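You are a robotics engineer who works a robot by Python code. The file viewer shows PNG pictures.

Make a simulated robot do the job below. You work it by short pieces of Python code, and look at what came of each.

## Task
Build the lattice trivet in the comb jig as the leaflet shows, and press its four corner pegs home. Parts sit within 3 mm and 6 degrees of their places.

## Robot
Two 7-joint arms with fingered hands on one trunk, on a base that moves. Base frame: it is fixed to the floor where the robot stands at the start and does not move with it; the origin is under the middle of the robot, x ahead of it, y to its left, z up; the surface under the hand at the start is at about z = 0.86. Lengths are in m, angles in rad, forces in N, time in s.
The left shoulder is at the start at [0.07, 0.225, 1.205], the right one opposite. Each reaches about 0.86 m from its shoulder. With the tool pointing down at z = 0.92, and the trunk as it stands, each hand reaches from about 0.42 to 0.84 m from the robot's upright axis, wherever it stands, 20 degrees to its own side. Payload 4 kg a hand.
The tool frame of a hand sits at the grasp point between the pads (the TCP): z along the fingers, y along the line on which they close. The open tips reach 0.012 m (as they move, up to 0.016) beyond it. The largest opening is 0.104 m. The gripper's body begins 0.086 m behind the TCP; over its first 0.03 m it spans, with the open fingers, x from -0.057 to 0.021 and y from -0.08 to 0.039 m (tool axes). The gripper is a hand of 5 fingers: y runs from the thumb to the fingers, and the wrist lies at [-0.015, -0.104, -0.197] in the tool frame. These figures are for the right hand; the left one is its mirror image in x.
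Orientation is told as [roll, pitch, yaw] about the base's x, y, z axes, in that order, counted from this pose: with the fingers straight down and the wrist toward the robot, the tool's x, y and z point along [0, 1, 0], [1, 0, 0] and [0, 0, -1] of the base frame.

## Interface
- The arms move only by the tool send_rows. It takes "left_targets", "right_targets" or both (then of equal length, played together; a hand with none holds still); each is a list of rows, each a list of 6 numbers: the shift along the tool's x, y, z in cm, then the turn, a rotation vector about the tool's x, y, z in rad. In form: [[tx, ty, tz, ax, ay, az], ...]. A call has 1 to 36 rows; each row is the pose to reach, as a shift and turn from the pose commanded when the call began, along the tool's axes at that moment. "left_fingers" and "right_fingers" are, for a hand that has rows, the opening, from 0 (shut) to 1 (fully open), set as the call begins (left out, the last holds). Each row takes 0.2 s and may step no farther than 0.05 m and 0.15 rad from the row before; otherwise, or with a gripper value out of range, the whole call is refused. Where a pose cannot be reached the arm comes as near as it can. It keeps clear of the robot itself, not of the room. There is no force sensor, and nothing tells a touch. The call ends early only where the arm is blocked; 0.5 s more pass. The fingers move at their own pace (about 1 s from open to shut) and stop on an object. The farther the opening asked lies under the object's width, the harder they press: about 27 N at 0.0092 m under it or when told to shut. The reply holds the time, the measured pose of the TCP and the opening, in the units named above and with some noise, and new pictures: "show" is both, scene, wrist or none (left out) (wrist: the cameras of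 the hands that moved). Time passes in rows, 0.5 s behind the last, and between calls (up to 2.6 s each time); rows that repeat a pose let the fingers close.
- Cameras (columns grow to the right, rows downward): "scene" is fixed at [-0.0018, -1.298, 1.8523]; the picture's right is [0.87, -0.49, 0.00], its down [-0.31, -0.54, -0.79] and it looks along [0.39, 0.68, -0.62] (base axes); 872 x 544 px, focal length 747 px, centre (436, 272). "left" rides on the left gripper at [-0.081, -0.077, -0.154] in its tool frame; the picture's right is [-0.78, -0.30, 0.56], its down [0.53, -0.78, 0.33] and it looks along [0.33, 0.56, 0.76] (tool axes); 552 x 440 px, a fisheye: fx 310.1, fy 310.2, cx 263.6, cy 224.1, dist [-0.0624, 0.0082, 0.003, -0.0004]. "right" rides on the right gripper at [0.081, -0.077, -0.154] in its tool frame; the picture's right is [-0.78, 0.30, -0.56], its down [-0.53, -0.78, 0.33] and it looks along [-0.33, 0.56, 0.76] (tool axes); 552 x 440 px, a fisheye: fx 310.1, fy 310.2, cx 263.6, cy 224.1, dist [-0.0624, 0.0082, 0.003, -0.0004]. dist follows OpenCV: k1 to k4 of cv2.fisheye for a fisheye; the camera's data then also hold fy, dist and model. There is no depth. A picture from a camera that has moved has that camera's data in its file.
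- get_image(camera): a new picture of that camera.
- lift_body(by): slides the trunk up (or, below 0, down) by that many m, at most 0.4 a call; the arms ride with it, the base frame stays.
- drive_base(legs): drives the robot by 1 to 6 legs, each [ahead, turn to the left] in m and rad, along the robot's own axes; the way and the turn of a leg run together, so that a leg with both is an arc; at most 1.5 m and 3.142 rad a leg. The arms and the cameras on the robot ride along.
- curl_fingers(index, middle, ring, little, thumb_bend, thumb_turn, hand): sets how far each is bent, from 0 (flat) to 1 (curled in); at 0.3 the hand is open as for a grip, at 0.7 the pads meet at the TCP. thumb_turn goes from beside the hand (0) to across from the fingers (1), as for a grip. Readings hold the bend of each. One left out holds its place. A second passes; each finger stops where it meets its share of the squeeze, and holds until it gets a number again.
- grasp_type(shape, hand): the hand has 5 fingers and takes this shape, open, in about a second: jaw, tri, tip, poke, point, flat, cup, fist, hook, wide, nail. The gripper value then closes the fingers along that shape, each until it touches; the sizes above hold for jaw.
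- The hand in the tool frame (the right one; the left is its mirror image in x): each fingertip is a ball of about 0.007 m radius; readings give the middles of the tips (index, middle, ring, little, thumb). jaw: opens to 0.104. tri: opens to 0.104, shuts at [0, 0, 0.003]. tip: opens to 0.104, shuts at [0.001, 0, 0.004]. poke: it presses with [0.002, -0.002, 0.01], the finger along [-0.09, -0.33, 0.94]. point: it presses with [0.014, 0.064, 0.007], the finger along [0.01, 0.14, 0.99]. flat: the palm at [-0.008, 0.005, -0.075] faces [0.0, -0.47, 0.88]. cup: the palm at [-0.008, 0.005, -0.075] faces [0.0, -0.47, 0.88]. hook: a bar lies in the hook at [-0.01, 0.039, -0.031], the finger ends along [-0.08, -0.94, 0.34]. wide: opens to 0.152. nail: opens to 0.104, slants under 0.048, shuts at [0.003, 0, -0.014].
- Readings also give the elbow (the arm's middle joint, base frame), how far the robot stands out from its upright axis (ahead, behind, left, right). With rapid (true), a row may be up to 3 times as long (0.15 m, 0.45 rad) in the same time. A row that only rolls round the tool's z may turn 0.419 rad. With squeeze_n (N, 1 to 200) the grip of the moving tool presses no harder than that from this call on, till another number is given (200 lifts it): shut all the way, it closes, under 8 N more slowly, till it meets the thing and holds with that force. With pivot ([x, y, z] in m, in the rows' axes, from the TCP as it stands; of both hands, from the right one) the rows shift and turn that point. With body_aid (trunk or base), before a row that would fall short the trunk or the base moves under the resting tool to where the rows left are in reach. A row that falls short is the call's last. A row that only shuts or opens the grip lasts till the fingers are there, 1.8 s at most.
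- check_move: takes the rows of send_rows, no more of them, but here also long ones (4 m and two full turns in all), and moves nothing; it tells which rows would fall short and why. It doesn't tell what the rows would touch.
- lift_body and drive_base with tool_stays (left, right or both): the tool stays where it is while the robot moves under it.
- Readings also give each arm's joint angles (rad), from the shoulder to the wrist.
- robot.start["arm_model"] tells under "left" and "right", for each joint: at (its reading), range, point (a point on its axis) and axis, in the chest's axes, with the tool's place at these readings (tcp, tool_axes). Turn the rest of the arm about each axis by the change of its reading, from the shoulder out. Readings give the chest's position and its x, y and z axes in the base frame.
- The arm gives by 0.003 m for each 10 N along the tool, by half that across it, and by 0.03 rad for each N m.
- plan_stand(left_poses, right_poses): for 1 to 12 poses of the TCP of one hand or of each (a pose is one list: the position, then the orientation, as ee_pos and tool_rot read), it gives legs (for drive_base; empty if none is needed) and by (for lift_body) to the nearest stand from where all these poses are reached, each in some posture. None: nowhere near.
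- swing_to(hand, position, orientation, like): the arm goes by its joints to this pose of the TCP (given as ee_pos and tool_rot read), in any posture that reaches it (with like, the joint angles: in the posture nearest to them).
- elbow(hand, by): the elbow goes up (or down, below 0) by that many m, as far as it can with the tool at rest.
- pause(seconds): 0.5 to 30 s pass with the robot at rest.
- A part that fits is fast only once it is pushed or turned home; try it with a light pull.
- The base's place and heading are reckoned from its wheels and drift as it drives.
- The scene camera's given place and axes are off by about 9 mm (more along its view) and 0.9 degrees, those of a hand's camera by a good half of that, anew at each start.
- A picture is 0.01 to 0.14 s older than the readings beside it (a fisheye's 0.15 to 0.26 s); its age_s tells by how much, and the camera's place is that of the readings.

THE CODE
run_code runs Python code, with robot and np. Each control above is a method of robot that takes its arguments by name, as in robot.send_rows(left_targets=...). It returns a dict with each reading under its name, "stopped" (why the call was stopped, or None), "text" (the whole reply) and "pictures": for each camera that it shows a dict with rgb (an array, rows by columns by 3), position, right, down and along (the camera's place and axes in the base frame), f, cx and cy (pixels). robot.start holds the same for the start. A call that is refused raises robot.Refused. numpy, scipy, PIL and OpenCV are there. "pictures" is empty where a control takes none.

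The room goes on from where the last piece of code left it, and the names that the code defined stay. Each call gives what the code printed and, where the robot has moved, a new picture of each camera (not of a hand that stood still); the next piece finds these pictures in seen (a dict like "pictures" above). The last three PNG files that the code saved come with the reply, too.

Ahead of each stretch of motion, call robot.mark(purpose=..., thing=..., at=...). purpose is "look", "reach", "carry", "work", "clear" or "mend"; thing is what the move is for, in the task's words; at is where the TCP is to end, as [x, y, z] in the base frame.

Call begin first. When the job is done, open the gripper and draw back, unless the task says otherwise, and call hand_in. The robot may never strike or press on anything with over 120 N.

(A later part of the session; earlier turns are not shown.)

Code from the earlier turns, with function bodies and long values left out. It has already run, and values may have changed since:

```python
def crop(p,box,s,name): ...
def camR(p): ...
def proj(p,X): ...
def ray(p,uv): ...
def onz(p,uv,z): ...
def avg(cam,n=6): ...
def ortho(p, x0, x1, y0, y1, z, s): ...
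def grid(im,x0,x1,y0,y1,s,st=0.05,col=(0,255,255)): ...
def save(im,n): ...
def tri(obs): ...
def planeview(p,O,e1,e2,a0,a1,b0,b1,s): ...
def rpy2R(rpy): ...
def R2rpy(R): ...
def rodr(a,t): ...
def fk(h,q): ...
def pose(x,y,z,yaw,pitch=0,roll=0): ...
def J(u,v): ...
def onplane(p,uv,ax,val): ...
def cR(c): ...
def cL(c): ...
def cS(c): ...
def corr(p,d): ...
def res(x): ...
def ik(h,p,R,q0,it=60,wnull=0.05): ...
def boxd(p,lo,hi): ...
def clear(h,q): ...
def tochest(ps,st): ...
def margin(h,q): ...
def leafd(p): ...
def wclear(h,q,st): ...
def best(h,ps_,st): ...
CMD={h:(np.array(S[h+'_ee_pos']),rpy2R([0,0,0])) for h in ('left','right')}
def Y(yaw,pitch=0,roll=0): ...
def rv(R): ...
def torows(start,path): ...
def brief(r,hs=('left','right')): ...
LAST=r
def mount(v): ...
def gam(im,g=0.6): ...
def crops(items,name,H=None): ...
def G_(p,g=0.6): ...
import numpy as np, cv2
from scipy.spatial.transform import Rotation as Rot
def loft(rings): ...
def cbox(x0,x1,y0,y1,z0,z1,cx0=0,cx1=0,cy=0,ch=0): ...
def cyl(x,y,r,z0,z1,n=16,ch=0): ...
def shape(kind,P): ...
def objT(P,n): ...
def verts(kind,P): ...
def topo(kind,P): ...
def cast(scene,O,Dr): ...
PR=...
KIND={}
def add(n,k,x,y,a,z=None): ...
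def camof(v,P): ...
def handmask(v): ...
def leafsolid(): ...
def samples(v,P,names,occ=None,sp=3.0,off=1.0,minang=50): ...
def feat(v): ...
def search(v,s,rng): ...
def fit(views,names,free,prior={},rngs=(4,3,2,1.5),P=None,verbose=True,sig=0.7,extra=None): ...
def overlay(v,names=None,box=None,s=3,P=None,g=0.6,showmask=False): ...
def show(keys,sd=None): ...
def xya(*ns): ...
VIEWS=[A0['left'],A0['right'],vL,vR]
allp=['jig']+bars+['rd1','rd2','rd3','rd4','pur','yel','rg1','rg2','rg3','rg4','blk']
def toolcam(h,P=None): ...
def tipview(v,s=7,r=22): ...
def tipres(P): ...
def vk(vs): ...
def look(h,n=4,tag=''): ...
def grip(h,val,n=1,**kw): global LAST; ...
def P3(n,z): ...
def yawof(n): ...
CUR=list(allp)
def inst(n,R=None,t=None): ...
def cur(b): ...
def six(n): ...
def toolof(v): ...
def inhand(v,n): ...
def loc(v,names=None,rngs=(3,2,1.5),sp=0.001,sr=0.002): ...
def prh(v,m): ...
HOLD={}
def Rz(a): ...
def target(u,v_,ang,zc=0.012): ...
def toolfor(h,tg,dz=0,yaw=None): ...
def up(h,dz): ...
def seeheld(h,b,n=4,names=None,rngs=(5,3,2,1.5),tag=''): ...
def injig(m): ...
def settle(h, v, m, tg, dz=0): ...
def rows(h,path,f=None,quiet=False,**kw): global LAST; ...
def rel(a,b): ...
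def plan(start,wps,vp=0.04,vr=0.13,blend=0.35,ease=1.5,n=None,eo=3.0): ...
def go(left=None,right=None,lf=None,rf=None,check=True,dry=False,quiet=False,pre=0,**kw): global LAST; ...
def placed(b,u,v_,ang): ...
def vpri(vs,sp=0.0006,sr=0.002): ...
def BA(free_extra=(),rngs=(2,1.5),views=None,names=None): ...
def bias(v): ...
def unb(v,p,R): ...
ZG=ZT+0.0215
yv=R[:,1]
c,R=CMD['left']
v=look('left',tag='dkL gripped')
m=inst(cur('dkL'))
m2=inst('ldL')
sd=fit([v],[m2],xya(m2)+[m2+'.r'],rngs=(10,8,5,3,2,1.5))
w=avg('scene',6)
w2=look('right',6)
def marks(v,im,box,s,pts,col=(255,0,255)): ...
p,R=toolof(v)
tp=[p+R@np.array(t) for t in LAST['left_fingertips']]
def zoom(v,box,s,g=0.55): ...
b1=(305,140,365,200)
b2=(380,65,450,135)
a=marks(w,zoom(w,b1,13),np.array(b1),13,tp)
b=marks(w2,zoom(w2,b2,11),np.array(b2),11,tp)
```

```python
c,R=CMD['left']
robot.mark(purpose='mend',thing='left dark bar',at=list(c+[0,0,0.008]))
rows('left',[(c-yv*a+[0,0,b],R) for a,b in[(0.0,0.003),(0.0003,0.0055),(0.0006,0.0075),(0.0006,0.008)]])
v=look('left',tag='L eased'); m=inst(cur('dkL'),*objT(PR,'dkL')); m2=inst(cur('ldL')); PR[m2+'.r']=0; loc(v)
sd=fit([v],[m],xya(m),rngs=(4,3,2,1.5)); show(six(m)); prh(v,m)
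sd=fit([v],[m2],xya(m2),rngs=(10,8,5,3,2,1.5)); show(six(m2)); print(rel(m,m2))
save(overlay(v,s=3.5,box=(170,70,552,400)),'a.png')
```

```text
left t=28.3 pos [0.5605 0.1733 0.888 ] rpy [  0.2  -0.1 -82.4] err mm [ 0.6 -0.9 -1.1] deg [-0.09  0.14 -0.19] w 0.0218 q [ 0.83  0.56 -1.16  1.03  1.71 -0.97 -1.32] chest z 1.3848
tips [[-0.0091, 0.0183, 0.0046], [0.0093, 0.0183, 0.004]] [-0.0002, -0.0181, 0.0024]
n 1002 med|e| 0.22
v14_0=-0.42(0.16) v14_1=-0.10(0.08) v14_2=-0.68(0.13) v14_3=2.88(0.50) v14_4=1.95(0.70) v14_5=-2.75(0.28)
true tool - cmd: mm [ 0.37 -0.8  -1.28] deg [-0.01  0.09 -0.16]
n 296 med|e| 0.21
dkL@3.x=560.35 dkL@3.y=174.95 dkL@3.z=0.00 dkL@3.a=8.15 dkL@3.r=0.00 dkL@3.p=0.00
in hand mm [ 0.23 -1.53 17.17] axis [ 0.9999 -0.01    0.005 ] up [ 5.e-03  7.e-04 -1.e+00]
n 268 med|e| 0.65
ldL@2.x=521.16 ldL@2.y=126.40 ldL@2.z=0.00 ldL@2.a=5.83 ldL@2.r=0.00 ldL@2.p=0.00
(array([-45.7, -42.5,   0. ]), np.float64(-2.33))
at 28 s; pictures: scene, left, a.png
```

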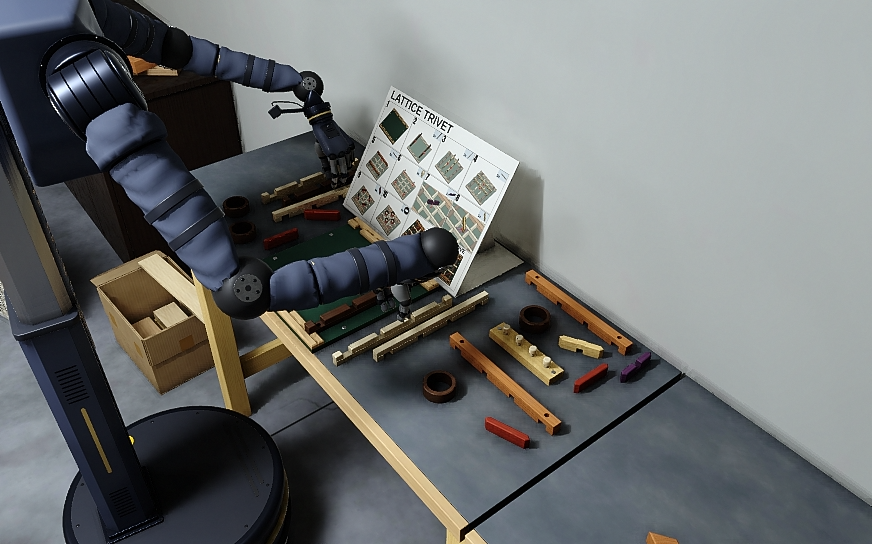

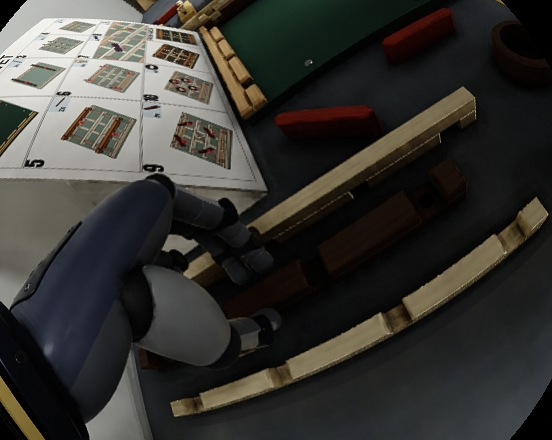

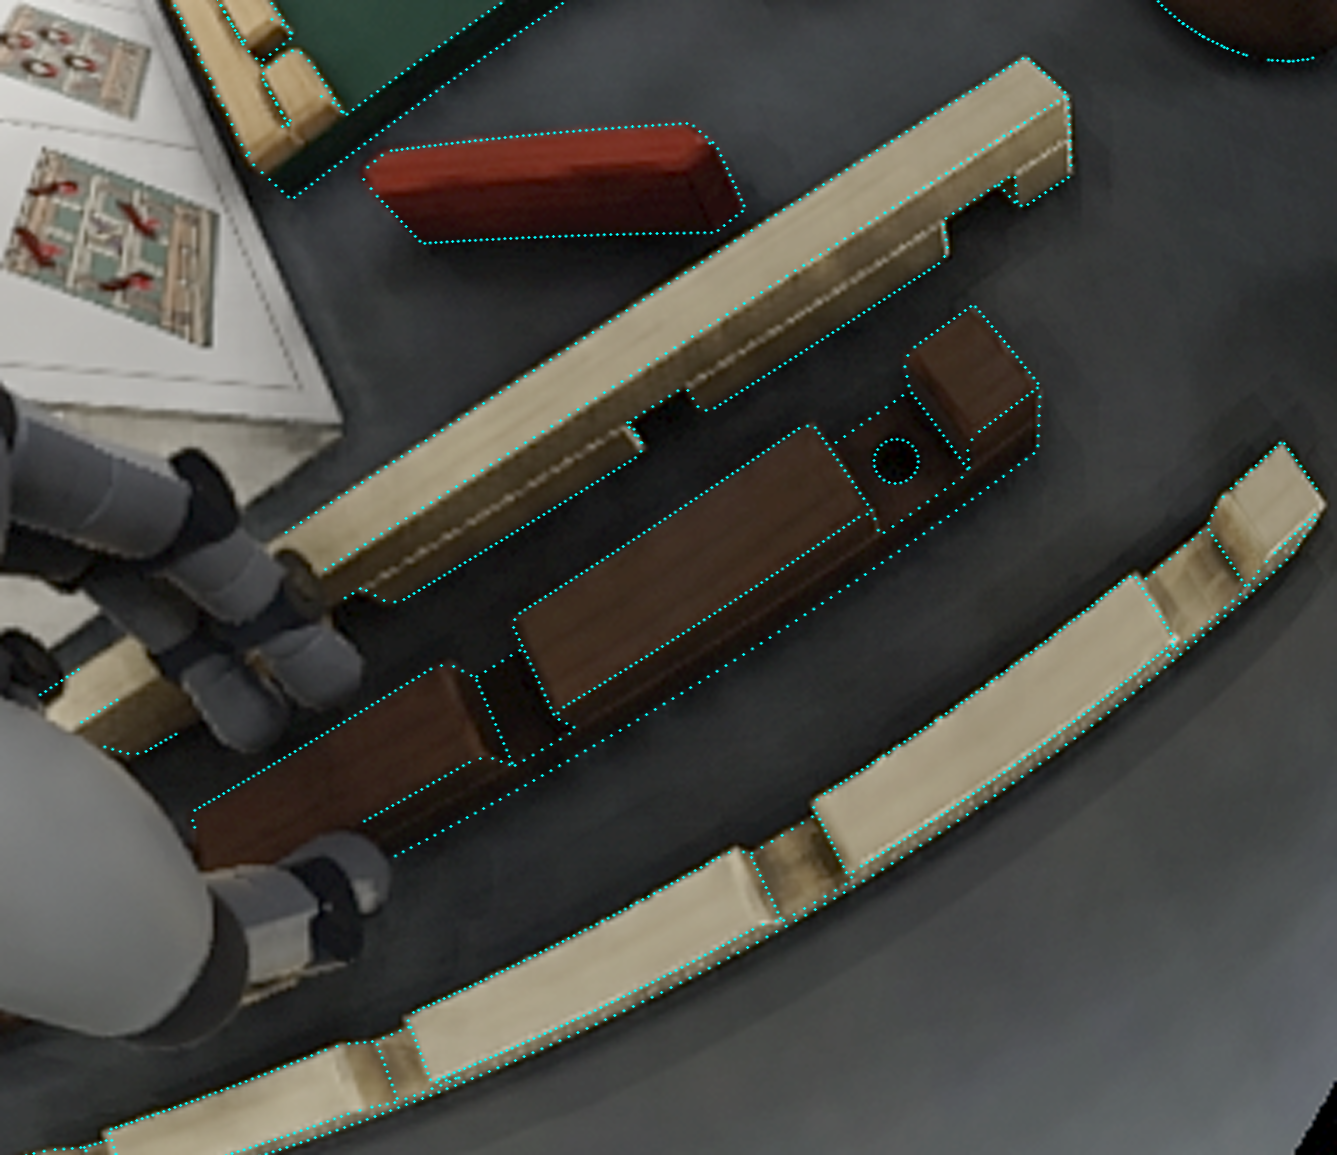

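```python
mL=m; R=Y(yawof(m)-90); p,R=unb(v,P3(m,ZG),R); p[2]=ZG+0.0007
robot.mark(purpose='reach',thing='left dark bar',at=list(p))
rows('left',[(p+[0,0,b],R) for b in(0.0075,0.004,0.001,0)],f=0.245)
if LAST['left_ee_pos'][2]<ZG+0.0017:
    r=grip('left',0,squeeze_n=15)
v=look('left',tag='dkL gripped'); m=inst(cur('dkL')); loc(v)
sd=fit([v],[m],xya(m),rngs=(5,4,3,2,1.5)); show(six(m)); prh(v,m)
save(overlay(v,s=3.5,box=(130,70,552,400)),'a.png')
```

```text
left t=29.5 pos [0.5605 0.1736 0.8805] rpy [  0.3  -0.1 -81.9] err mm [ 0.5 -2.2 -0.3] deg [-0.02 -0.2  -0.25] w 0.0247 q [ 0.84  0.55 -1.19  1.    1.74 -0.95 -1.34] chest z 1.3844
tips [[-0.0088, 0.0199, 0.0037], [0.0092, 0.0188, 0.0035]] [0.0006, -0.021, 0.0041]
left t=30.6 pos [0.5604 0.1756 0.8794] rpy [  0.3  -0.1 -81.9] err mm [ 0.4 -0.2 -1.4] deg [-0.02 -0.2  -0.25] w 0.0159 q [ 0.84  0.55 -1.19  1.    1.74 -0.95 -1.34] chest z 1.3844
tips [[-0.0093, 0.0142, 0.0033], [0.0078, 0.0144, 0.0038]] [0.0004, -0.0146, 0.0019] bend [0.65, 0.65, 0.96, 0.97, 0.64, 1.0]
n 976 med|e| 0.23
v15_0=-0.18(0.16) v15_1=0.24(0.08) v15_2=0.22(0.13) v15_3=1.08(0.51) v15_4=2.63(0.71) v15_5=-1.93(0.28)
true tool - cmd: mm [ 0.35 -0.54 -0.31] deg [ 0.02 -0.11 -0.23]
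n 289 med|e| 0.19
dkL@4.x=559.73 dkL@4.y=176.85 dkL@4.z=0.00 dkL@4.a=8.18 dkL@4.r=0.00 dkL@4.p=0.00
in hand mm [-0.41 -1.7   9.89] axis [ 1.     -0.0017  0.0036] up [ 3.6e-03  1.0e-04 -1.0e+00]
at 31 s; pictures: scene, left, a.png
```

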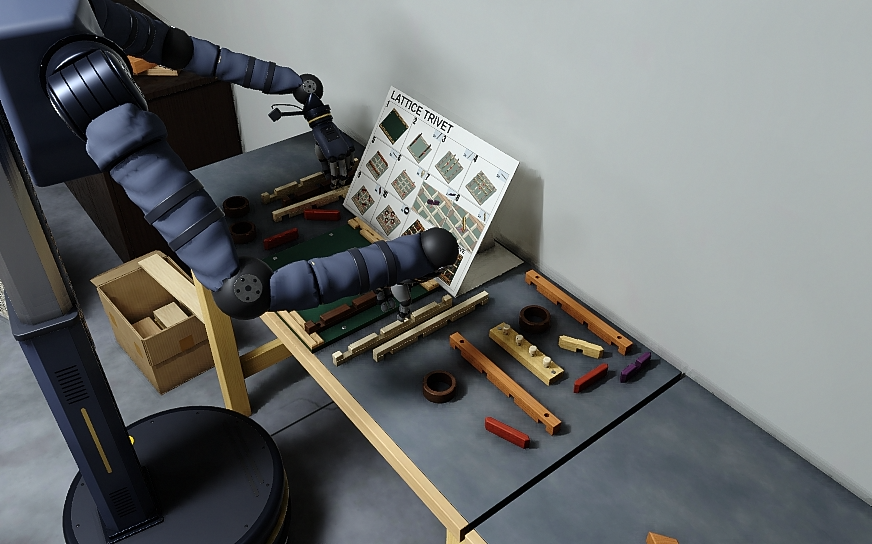

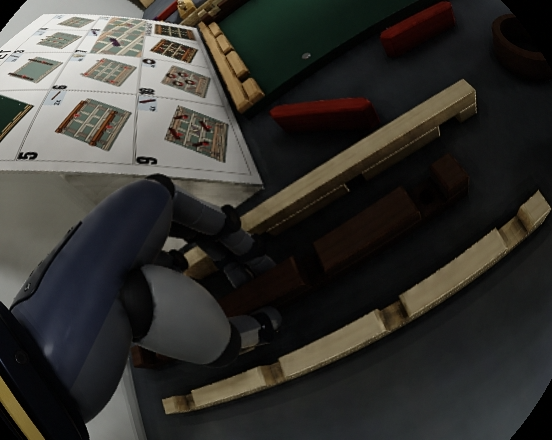

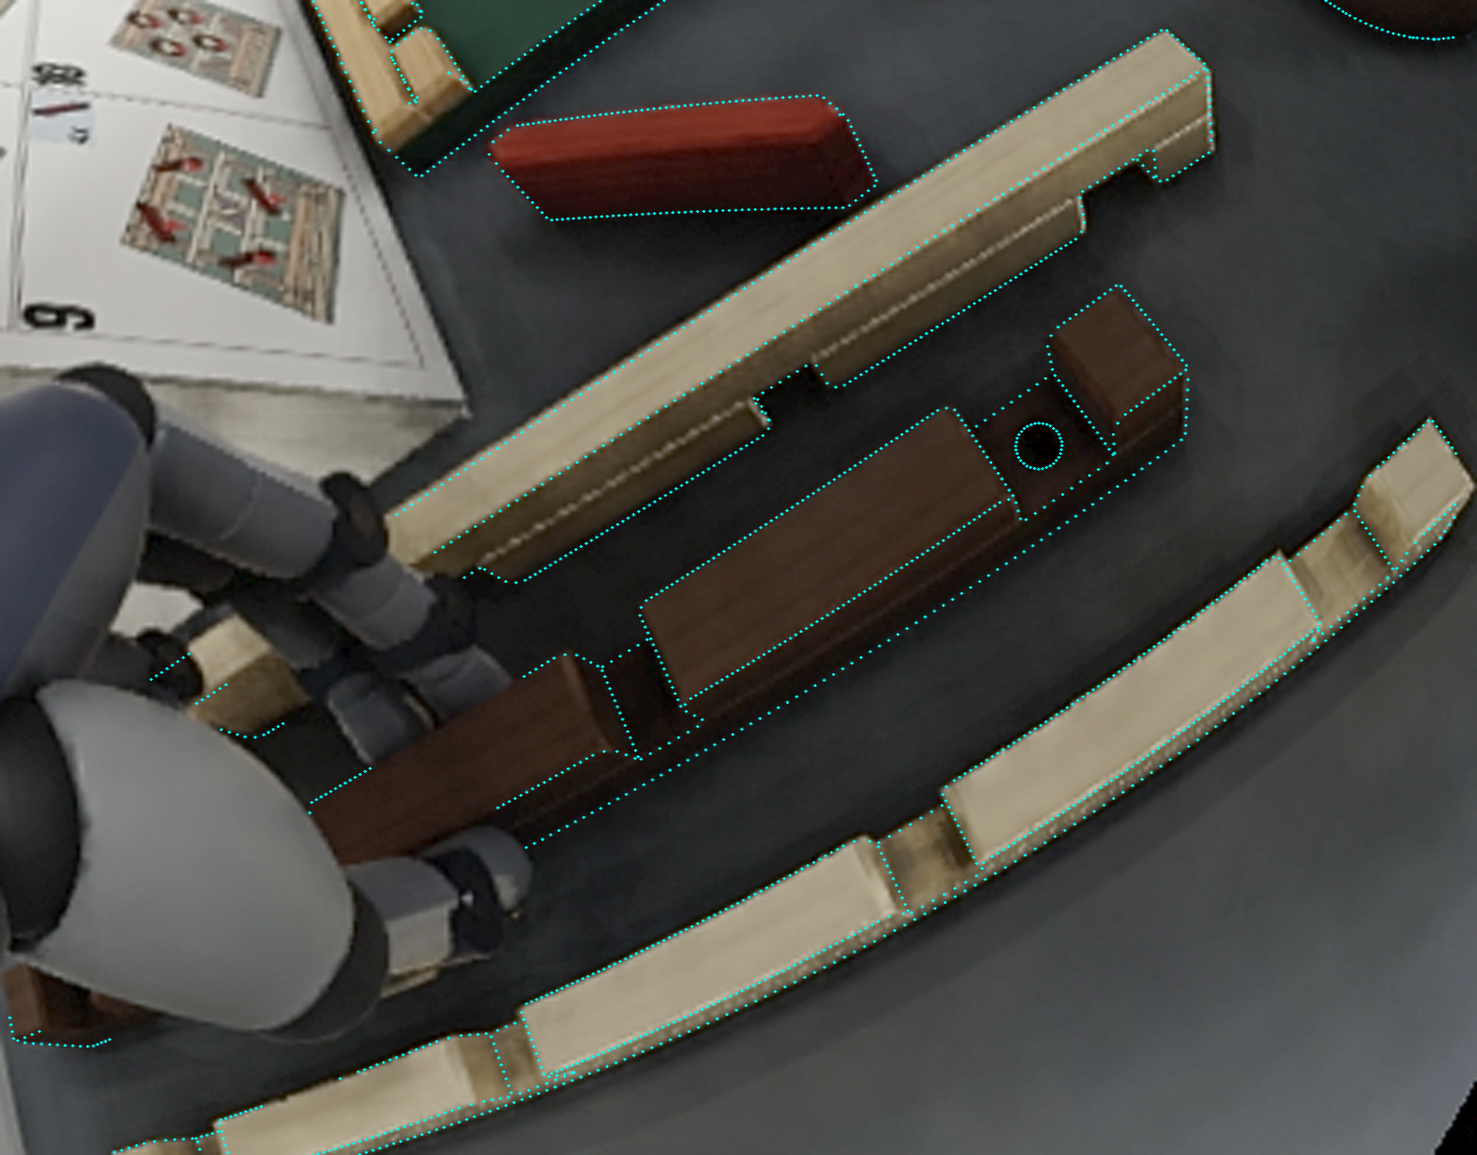

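```python
HOLD['left']=inhand(v,m)
STATIC=[cur('ldL'),cur('dkR')]
def loc(v,names=None,rngs=(3,2,1.5),sp=0.001,sr=0.003):
    v['objs']=list(CUR); names=names or [c for c in CUR if c in allp]
    sd=fit([v],names,vk([v]),vpri([v],sp,sr),rngs=rngs,verbose=False)
    p,R=toolof(v); print('loc n=%d med %.2f; true-cmd mm'%(len(fit.e),np.median(np.abs(fit.e))),np.round((p-v['cmd'][0])*1e3,1),'deg',np.round(np.degrees(rv(R@v['cmd'][1].T)),2))
def JW(u,v_,z): 
    R,t=objT(PR,'jig'); p=t+R@[u,v_,0]; p[2]=z; return p
tgL=target(0,0.111,0); pp=toolfor('left',tgL,0.017,yaw=-82)
robot.mark(purpose='carry',thing='left dark bar',at=list(toolfor('left',tgL,0,yaw=-82)[0]))
go(left=[up('left',0.05)+(0.02,),(JW(-0.02,0.28,ZG+0.052),pp[1]),(pp[0]+[0,0,0.022],pp[1]),pp+(0.012,)],vp=0.033,blend=0.35)
v,m=seeheld('left','dkL',rngs=(6,4,3,2,1.5))
save(overlay(v,s=3.5,box=(130,70,552,400)),'a.png')
```

```text
left t=34.6 pos [ 0.4077 -0.0485  0.9084] rpy [  0.1  -0.1 -82.2] err mm [ 0.3  0.4 -0.6] deg [-0.06  0.08 -0.06] w 0.0144 q [ 0.74  0.4  -1.38  1.62  1.   -0.83 -0.33] chest z 1.3843
  tips [[-0.0081, 0.0146, 0.0043], [0.0093, 0.0134, 0.0026]] [0.0004, -0.0144, 0.0032]
loc n=1507 med 0.34; true-cmd mm [ 0.2 -0.8  1. ] deg [-0.09  0.29 -0.16]
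n 293 med|e| 0.20
dkL@5.x=407.73(0.10) dkL@5.y=-49.89(0.13) dkL@5.z=29.65(0.26) dkL@5.a=10.18(0.07) dkL@5.r=-0.08(0.35) dkL@5.p=-0.20(0.16)
in hand mm [0.11 0.2  9.67] axis [ 0.999  -0.0437 -0.0051] up [-5.1e-03 -3.0e-04 -1.0e+00]
in jig mm [  0.58 108.26  18.22] rpy [-0.08 -0.2   2.24]
at 35 s; pictures: scene, left, a.png
```

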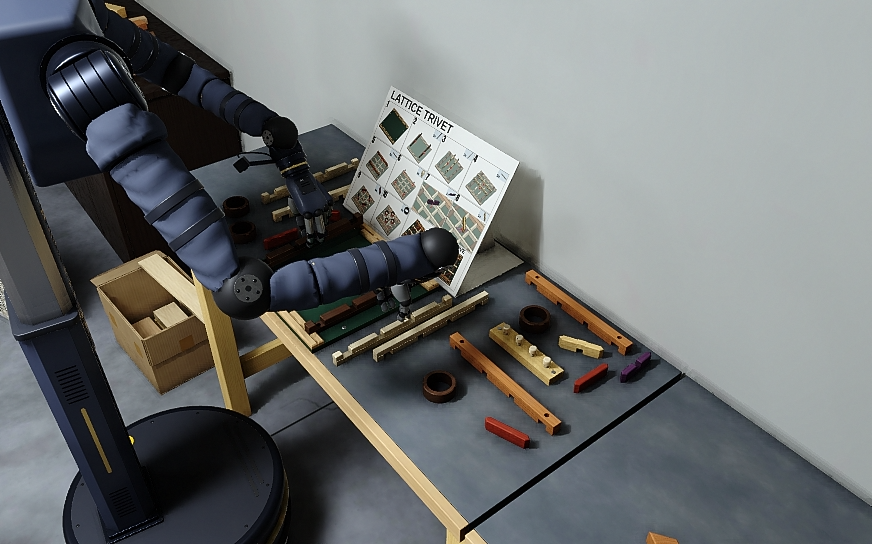

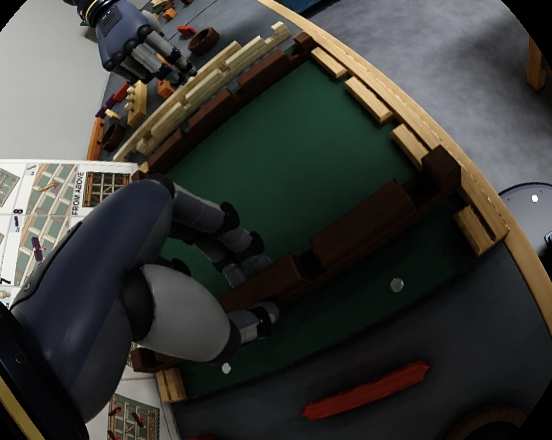

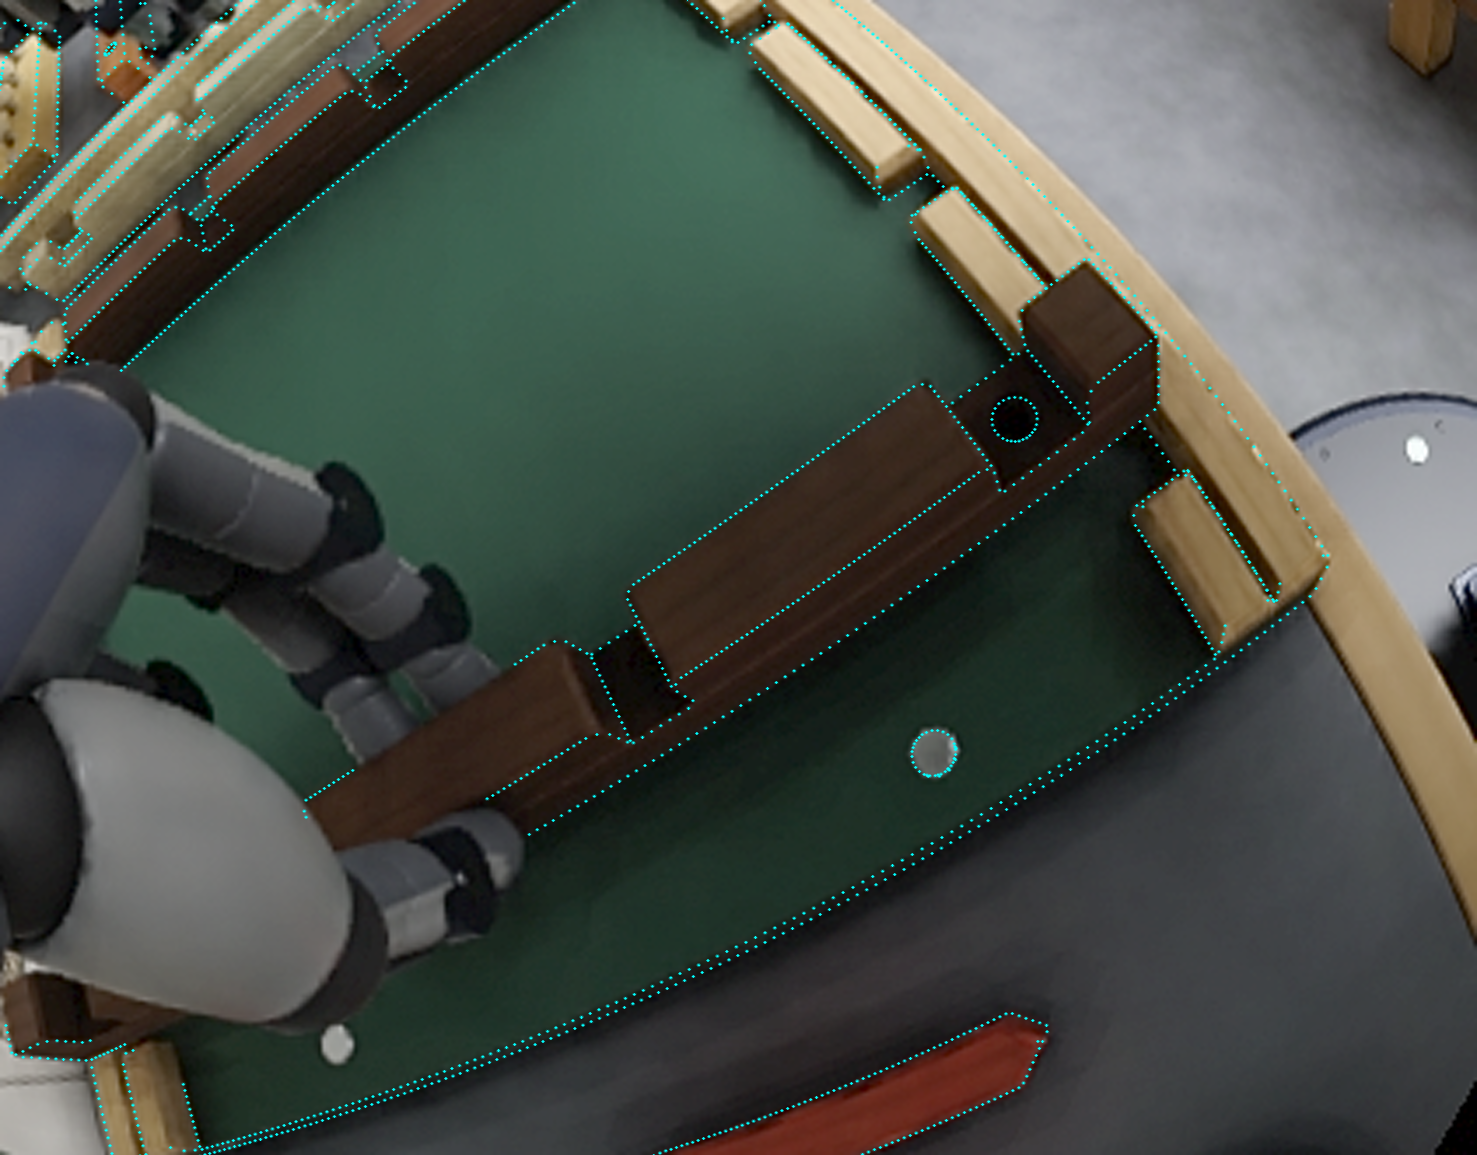

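```python
def align(h,v,m,tg,dz,prof=(0.55,0.9,1.0),zfix=True):
    p,R=settle(h,v,m,tg,dz); c,Rc=CMD[h]
    if zfix:  # the picture lags the arm: take height offset from the reading and the picture together
        pt,_=toolof(v); p[2]+=0.5*(pt[2]-v['rd'][h+'_ee_pos'][2])
    print('move mm',np.round((p-c)*1e3,1),'deg',np.round(np.degrees(rv(R@Rc.T)),2))
    return rows(h,[(c+(p-c)*a,Rot.from_rotvec(a*rv(R@Rc.T)).as_matrix()@Rc) for a in prof])
align('left',v,m,tgL,0.013)
v,m=seeheld('left','dkL',rngs=(6,4,3,2,1.5))
```

```text
move mm [-0.9  2.6 -4.4] deg [ 0.04  0.21 -2.24]
left t=35.5 pos [ 0.4069 -0.0471  0.9044] rpy [  0.2   0.  -84.2] err mm [ 0.4 -0.8 -0.1] deg [-0.04 -0.23  0.18] w 0.0143 q [ 0.74  0.4  -1.39  1.61  1.03 -0.82 -0.38] chest z 1.3843
tips [[-0.0081, 0.0146, 0.0043], [0.0093, 0.0134, 0.0026]] [0.0004, -0.0144, 0.0032]
loc n=1482 med 0.32; true-cmd mm [ 0.8 -0.9 -1. ] deg [-0.02 -0.02  0.17]
n 299 med|e| 0.24
dkL@6.x=407.68(0.10) dkL@6.y=-47.38(0.14) dkL@6.z=22.86(0.25) dkL@6.a=9.03(0.08) dkL@6.r=0.09(0.38) dkL@6.p=-0.82(0.15)
in hand mm [0.2  0.28 9.99] axis [ 0.9983 -0.0569 -0.0138] up [-0.0138  0.0016 -0.9999]
in jig mm [  0.88 110.75  11.43] rpy [ 0.09 -0.82  1.09]
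at 36 s; pictures: scene, left
```

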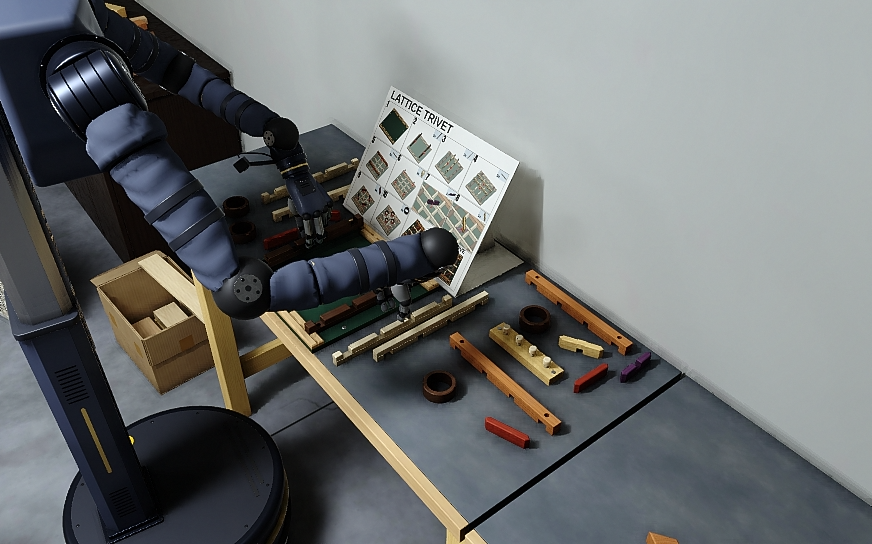

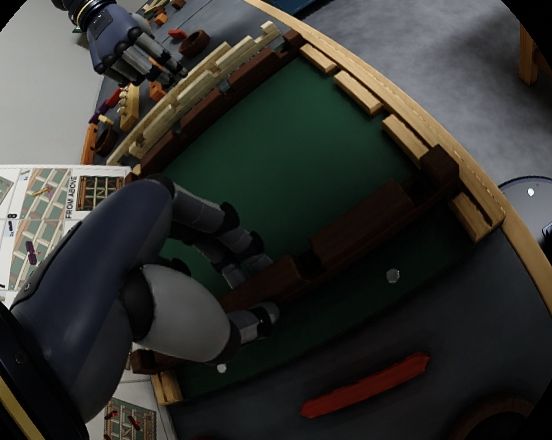

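```python
def bodyspheres(h,rd):
    s=1 if h=='right' else -1; p=np.array(rd[h+'_ee_pos']); R=rpy2R(rd[h+'_tool_rot']); tips=np.array(rd[h+'_fingertips']); sp=[]
    def cap(a,b,r,n=5):
        for t in np.linspace(0,1,n): sp.append((np.array(a)+(np.array(b)-a)*t,r))
    for i,tp in enumerate(tips):
        if i<2: ch=[tp,tp+[0,0.008,-0.017],tp*[1,.6,1]+[0,0.022,-0.037],np.array([tp[0]*1.2,0.03,-0.078])]
        elif i<4: ch=[tp,np.array([tp[0],0.015,-0.035]),np.array([tp[0]*1.2,0.028,-0.078])]
        else: ch=[tp,tp+[0,-0.01,-0.018],tp*[1,.6,1]+[0,-0.028,-0.045],np.array([0,-0.04,-0.11])]
        for k,(a,b) in enumerate(zip(ch[:-1],ch[1:])): cap(a,b,0.009 if k==0 else (0.012 if i<4 or k<2 else 0.022))
    for x in(0.002,-0.035): cap(np.array([s*x,0.015,-0.085]),[s*(x/2-.008),-0.05,-0.14],0.026)
    cap(np.array([-s*.015,-0.055,-0.14]),[-s*.015,-.104,-.197],0.047); cap(np.array([0,-.08,-.17]),[s*.081,-.077,-.16],0.022)
    out=[(p+R@c,r) for c,r in sp]; wr=p+R@[-s*.015,-.104,-.197]; el=np.array(rd[h+'_elbow'])
    sh=np.array(rd['chest position'])+np.array(rd['chest axes']).T@[0.07,-s*0.225,0]
    out+=[(wr+(el-wr)*t,0.058) for t in np.linspace(0,1,14)]+[(sh+(el-sh)*t,0.068) for t in np.linspace(0,1,14)]
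    return out
def addmask(v,hands,rd):
    cam=camof(v,PR); m=handmask(v)
    for h in hands:
        for c,r in bodyspheres(h,rd):
            d=c-cam['position']
            if d@cam['along']<0.1: continue
            u=proj(cam,c); cv2.circle(m,(int(u[0]),int(u[1])),int(r/np.linalg.norm(d)*cam['f']*1.08+1.5),1,-1)
    v['mask']=m
PALM=np.array([(552,440),(410,440),(412,402),(392,383),(376,356),(367,326),(350,332),(322,348),(300,355),(275,345),(272,320),(295,282),(325,258),(352,250),(336,225),(332,195),(335,176),(350,168),(390,184),(440,230),(487,283),(510,275),(552,286)])
def handmask(v):
    m=np.zeros(v['rgb'].shape[:2],np.uint8); h=v.get('h')
    if h is not None:
        tips=np.array(v['rd'][h+'_fingertips']); s=1 if h=='right' else -1; cam=toolcam(h); pg=PALM.copy().astype(float)
        if s<0:
            d=ray(toolcam('right'),pg)*0.1+toolcam('right')['position']; pg=proj(cam,d*[-1,1,1]); pg=np.r_[[[0,440]],pg[1:-1],[[0,pg[-1,1]]]]
        cv2.fillPoly(m,[pg.astype(np.int32)],1); m=cv2.dilate(m,np.ones((5,5),np.uint8))
        for i,tp in enumerate(tips):
            if i<2: ch=[tp,tp+[0,0.008,-0.017],tp*[1,.6,1]+[0,0.021,-0.037],np.array([tp[0],0.028,-0.078])]
            elif i<4: ch=[tp,np.array([tp[0],0.03,-0.06])]
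            else: ch=[tp,tp+[0,-0.008,-0.018],tp*[1,.6,1]+[0,-0.024,-0.045],np.array([0,-0.035,-0.08])]
            for k,(a,b) in enumerate(zip(ch[:-1],ch[1:])):
                for t in np.linspace(0,1,6):
                    c=a+(b-a)*t; uv=proj(cam,c); r=(0.0078 if k==0 and t<.5 else 0.0105 if i<4 or k<2 else 0.016)/np.linalg.norm(c-cam['position'])*310+1.5
                    cv2.circle(m,(int(uv[0]),int(uv[1])),int(r),1,-1)
        yy,xx=np.mgrid[:440,:552]; m[np.hypot(xx-263.6,yy-224.1)>318]=1
    for pg in v.get('polys',[]): cv2.fillPoly(m,[np.array(pg,np.int32)],1)
    return m
OTH={'left':'right','right':'left'}
def others(h,scene=True,n=3):
    rd={k:a for k,a in LAST.items() if k not in('pictures','text')}; out=[]
    w=look(OTH[h],n,tag='other'); w['objs']=list(CUR); addmask(w,[h],rd); loc(w); out.append(w)
    if scene:
        s=avg('scene',n); s['objs']=list(CUR); s['id']=1000+len(VIEWS); addmask(s,['left','right'],rd)
        fit([s],[c for c in CUR if c in allp],vk([s]),vpri([s],0.0003,0.001),rngs=(2,1.5),verbose=False); out.append(s)
    return out
addmask(v,['right'],v['rd']); ot=others('left')
for vs_ in ([v],[v,ot[0]],[v]+ot):
    sd=fit(vs_,[m],six(m),rngs=(3,2,1.5)); show(six(m),sd); injig(m)
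save(overlay(v,s=3.5,box=(110,100,530,410),showmask=True),'a.png');save(overlay(ot[0],[m,'jig'],s=6,box=(170,0,420,190),showmask=True),'b.png')
```

```text
loc n=1103 med 0.24; true-cmd mm [ 0.7 -1.1 -0.5] deg [ 0.03  0.01 -0.14]
n 278 med|e| 0.21
dkL@6.x=407.70(0.09) dkL@6.y=-46.47(0.41) dkL@6.z=24.78(0.81) dkL@6.a=9.60(0.25) dkL@6.r=-0.13(0.40) dkL@6.p=-2.00(0.48)
dkL@6 in jig mm [  1.03 111.64  13.34] rpy [-0.13, -2.0, 1.66]
n 477 med|e| 0.24
dkL@6.x=407.64(0.10) dkL@6.y=-46.88(0.14) dkL@6.z=24.03(0.12) dkL@6.a=9.08(0.07) dkL@6.r=-0.08(0.36) dkL@6.p=-0.96(0.08)
dkL@6 in jig mm [  0.91 111.26  12.6 ] rpy [-0.08, -0.96, 1.14]
n 499 med|e| 0.25
dkL@6.x=407.64(0.09) dkL@6.y=-46.89(0.13) dkL@6.z=24.01(0.12) dkL@6.a=9.06(0.07) dkL@6.r=-0.10(0.36) dkL@6.p=-0.95(0.08)
dkL@6 in jig mm [  0.91 111.24  12.58] rpy [-0.1, -0.95, 1.13]
at 36 s; pictures: a.png, b.png
```

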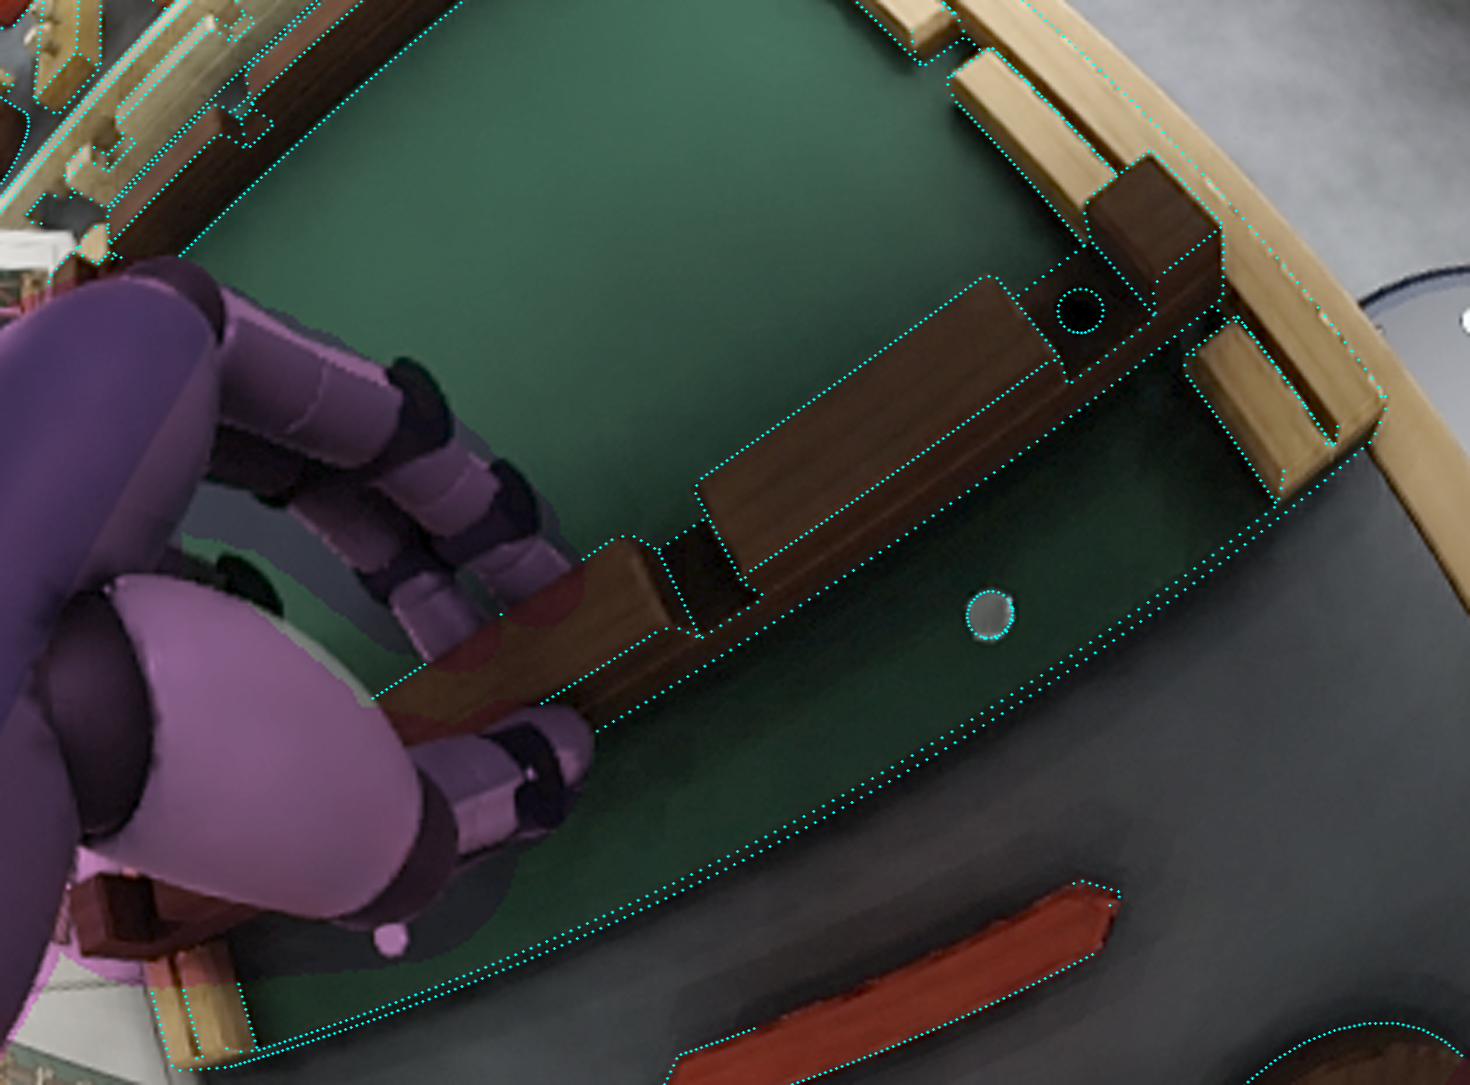

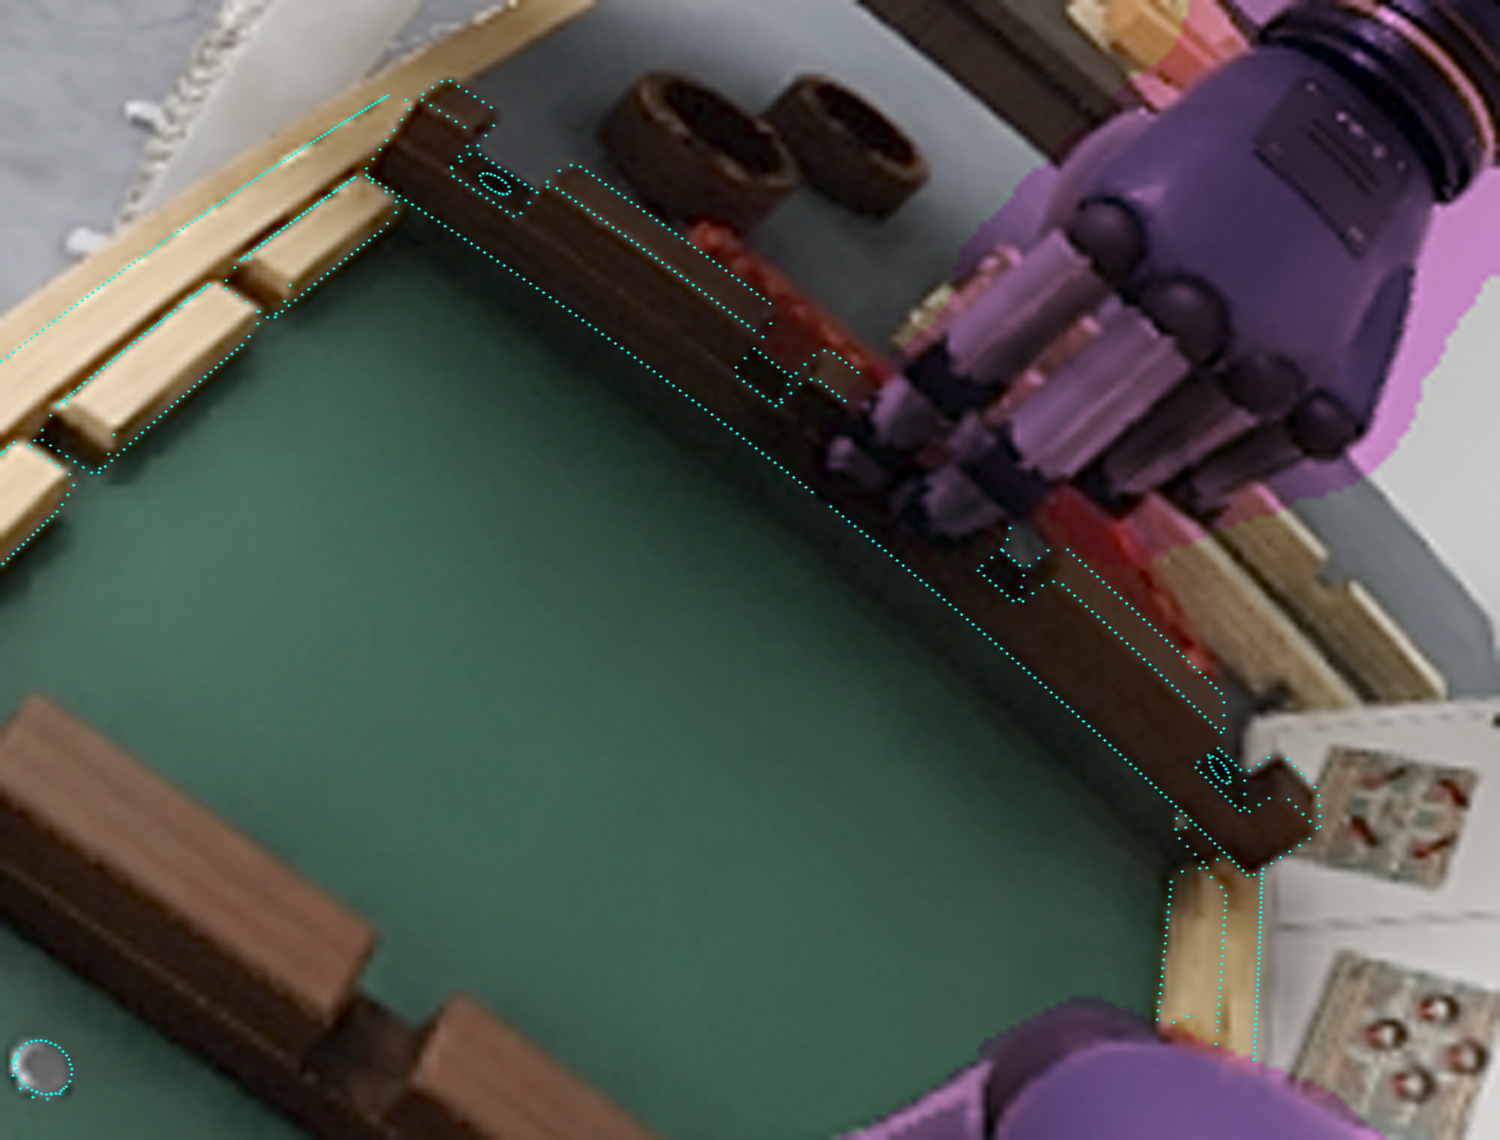

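```python
_hm=handmask
import inspect
def handmask(v):
    m=np.zeros(v['rgb'].shape[:2],np.uint8); h=v.get('h')
    if h is not None:
        tips=np.array(v['rd'][h+'_fingertips']); s=1 if h=='right' else -1; cam=toolcam(h); pg=PALM.copy().astype(float)
        if s<0:
            d=ray(toolcam('right'),pg)*0.1+toolcam('right')['position']; pg=proj(cam,d*[-1,1,1]); pg=np.r_[[[0,440]],pg[1:-1],[[0,pg[-1,1]]]]
        cv2.fillPoly(m,[pg.astype(np.int32)],1); m=cv2.dilate(m,np.ones((5,5),np.uint8))
        for i,tp in enumerate(tips):
            if i<2: ch=[tp,tp+[0,0.008,-0.017],tp*[1,.6,1]+[0,0.021,-0.037],np.array([tp[0],0.028,-0.078])]
            elif i<4: ch=[tp,np.array([tp[0],0.03,-0.06])]
            else: ch=[tp,tp+[0,-0.008,-0.018],tp*[1,.6,1]+[0,-0.022,-0.045]]
            for k,(a,b) in enumerate(zip(ch[:-1],ch[1:])):
                for t in np.linspace(0,1,6):
                    c=a+(b-a)*t; uv=proj(cam,c); r=(0.0078 if k==0 and t<.5 else 0.0105)/np.linalg.norm(c-cam['position'])*310+1.5
                    cv2.circle(m,(int(uv[0]),int(uv[1])),int(r),1,-1)
        yy,xx=np.mgrid[:440,:552]; m[np.hypot(xx-263.6,yy-224.1)>318]=1
    for pg in v.get('polys',[]): cv2.fillPoly(m,[np.array(pg,np.int32)],1)
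    return m
PALM=np.array([(552,440),(410,440),(412,402),(392,383),(376,356),(367,326),(350,332),(322,345),(300,351),(275,345),(272,320),(295,280),(325,254),(352,247),(336,225),(332,195),(335,176),(350,168),(390,184),(440,230),(487,283),(510,275),(552,286)])
def insert(h,v,m,tg,z0,extra=0.0005,step=0.0028,first=None):
    p,R=settle(h,v,m,tg,-extra); pt,_=toolof(v); p[2]+=0.5*(pt[2]-v['rd'][h+'_ee_pos'][2]); c,Rc=CMD[h]
    print('move mm',np.round((p-c)*1e3,1),'deg',np.round(np.degrees(rv(R@Rc.T)),2))
    d0=c[2]-p[2]; ds=[d0-(first or 0),d0-(first or 0)-0.001]
    while ds[-1]>step*1.3: ds.append(ds[-1]-(0.002 if ds[-1]>z0 else step))
    ds+=[ds[-1]*0.25,0]
    return rows(h,[(p+[0,0,d],R) for d in ds])
def seeall(h,b,rngs=(6,4,3,2,1.5),scene=False,use_other=True,pri=(0.001,0.03)):
    v=look(h,4,tag=b+' held'); v['objs']=list(CUR); addmask(v,[OTH[h]],v['rd']); zc=0.012 if KIND[b]!='peg' else 0
    t,Rh=HOLD[h]; p,R=toolof(v); m=inst(cur(b),R@Rh,p+R@t-R@Rh@[0,0,zc]); loc(v)
    p,R=toolof(v); Ro=R@Rh; to=p+R@t-Ro@[0,0,zc]; r_,p_,a=Rot.from_matrix(Ro).as_euler('xyz')
    PR.update({m+'.x':to[0],m+'.y':to[1],m+'.z':to[2]-PR['zt'],m+'.a':a,m+'.r':r_,m+'.p':p_})
    fr=[k for k in six(m) if not(KIND[m] in('ring','peg') and k[-1]=='a')]; prior={k:(PR[k],pri[0] if k[-1] in'xyz' else pri[1]) for k in fr}
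    fit([v],[m],fr,prior,rngs=rngs,verbose=False); injig(m); ot=[]
    if use_other:
        ot=others(h,scene); sd=fit([v]+ot,[m],fr,prior,rngs=(2.5,2,1.5)); injig(m)
    prh(v,m); seeall.ot=ot
    return v,m
insert('left',v,m,tgL,0.006)
v,m=seeall('left','dkL')
save(overlay(v,s=3.2,box=(110,100,530,410)),'a.png')
```

```text
move mm [ -0.5  -0.3 -13.5] deg [-0.05  0.96 -1.13]
left t=37.6 pos [ 0.4062 -0.048   0.8991] rpy [ -0.6  -0.2 -85.8] err mm [ 0.2 -1.4  8.1] deg [-0.25 -0.34 -0.24] w 0.0144 q [ 0.75  0.39 -1.4   1.57  1.09 -0.81 -0.45] chest z 1.3847
tips [[-0.0081, 0.0125, 0.0028], [0.0104, 0.012, 0.0027]] [0.0009, -0.0146, 0.0026]
loc n=1458 med 0.31; true-cmd mm [ 0.5 -1.8  7.2] deg [-0.23 -0.11 -0.14]
dkL@7 in jig mm [ -0.12 110.47   8.17] rpy [1.59, -0.65, -1.31]
loc n=1141 med 0.24; true-cmd mm [-0.4 -0.6  0.1] deg [-0.01 -0.08 -0.12]
n 517 med|e| 0.29
dkL@7 in jig mm [5.0000e-02 1.1086e+02 9.1900e+00] rpy [1.25, -0.41, -1.46]
in hand mm [ 0.49 -0.78  6.93] axis [ 0.999  -0.0375 -0.0223] up [-0.0214  0.0244 -0.9995]
at 38 s; pictures: scene, left, a.png
```

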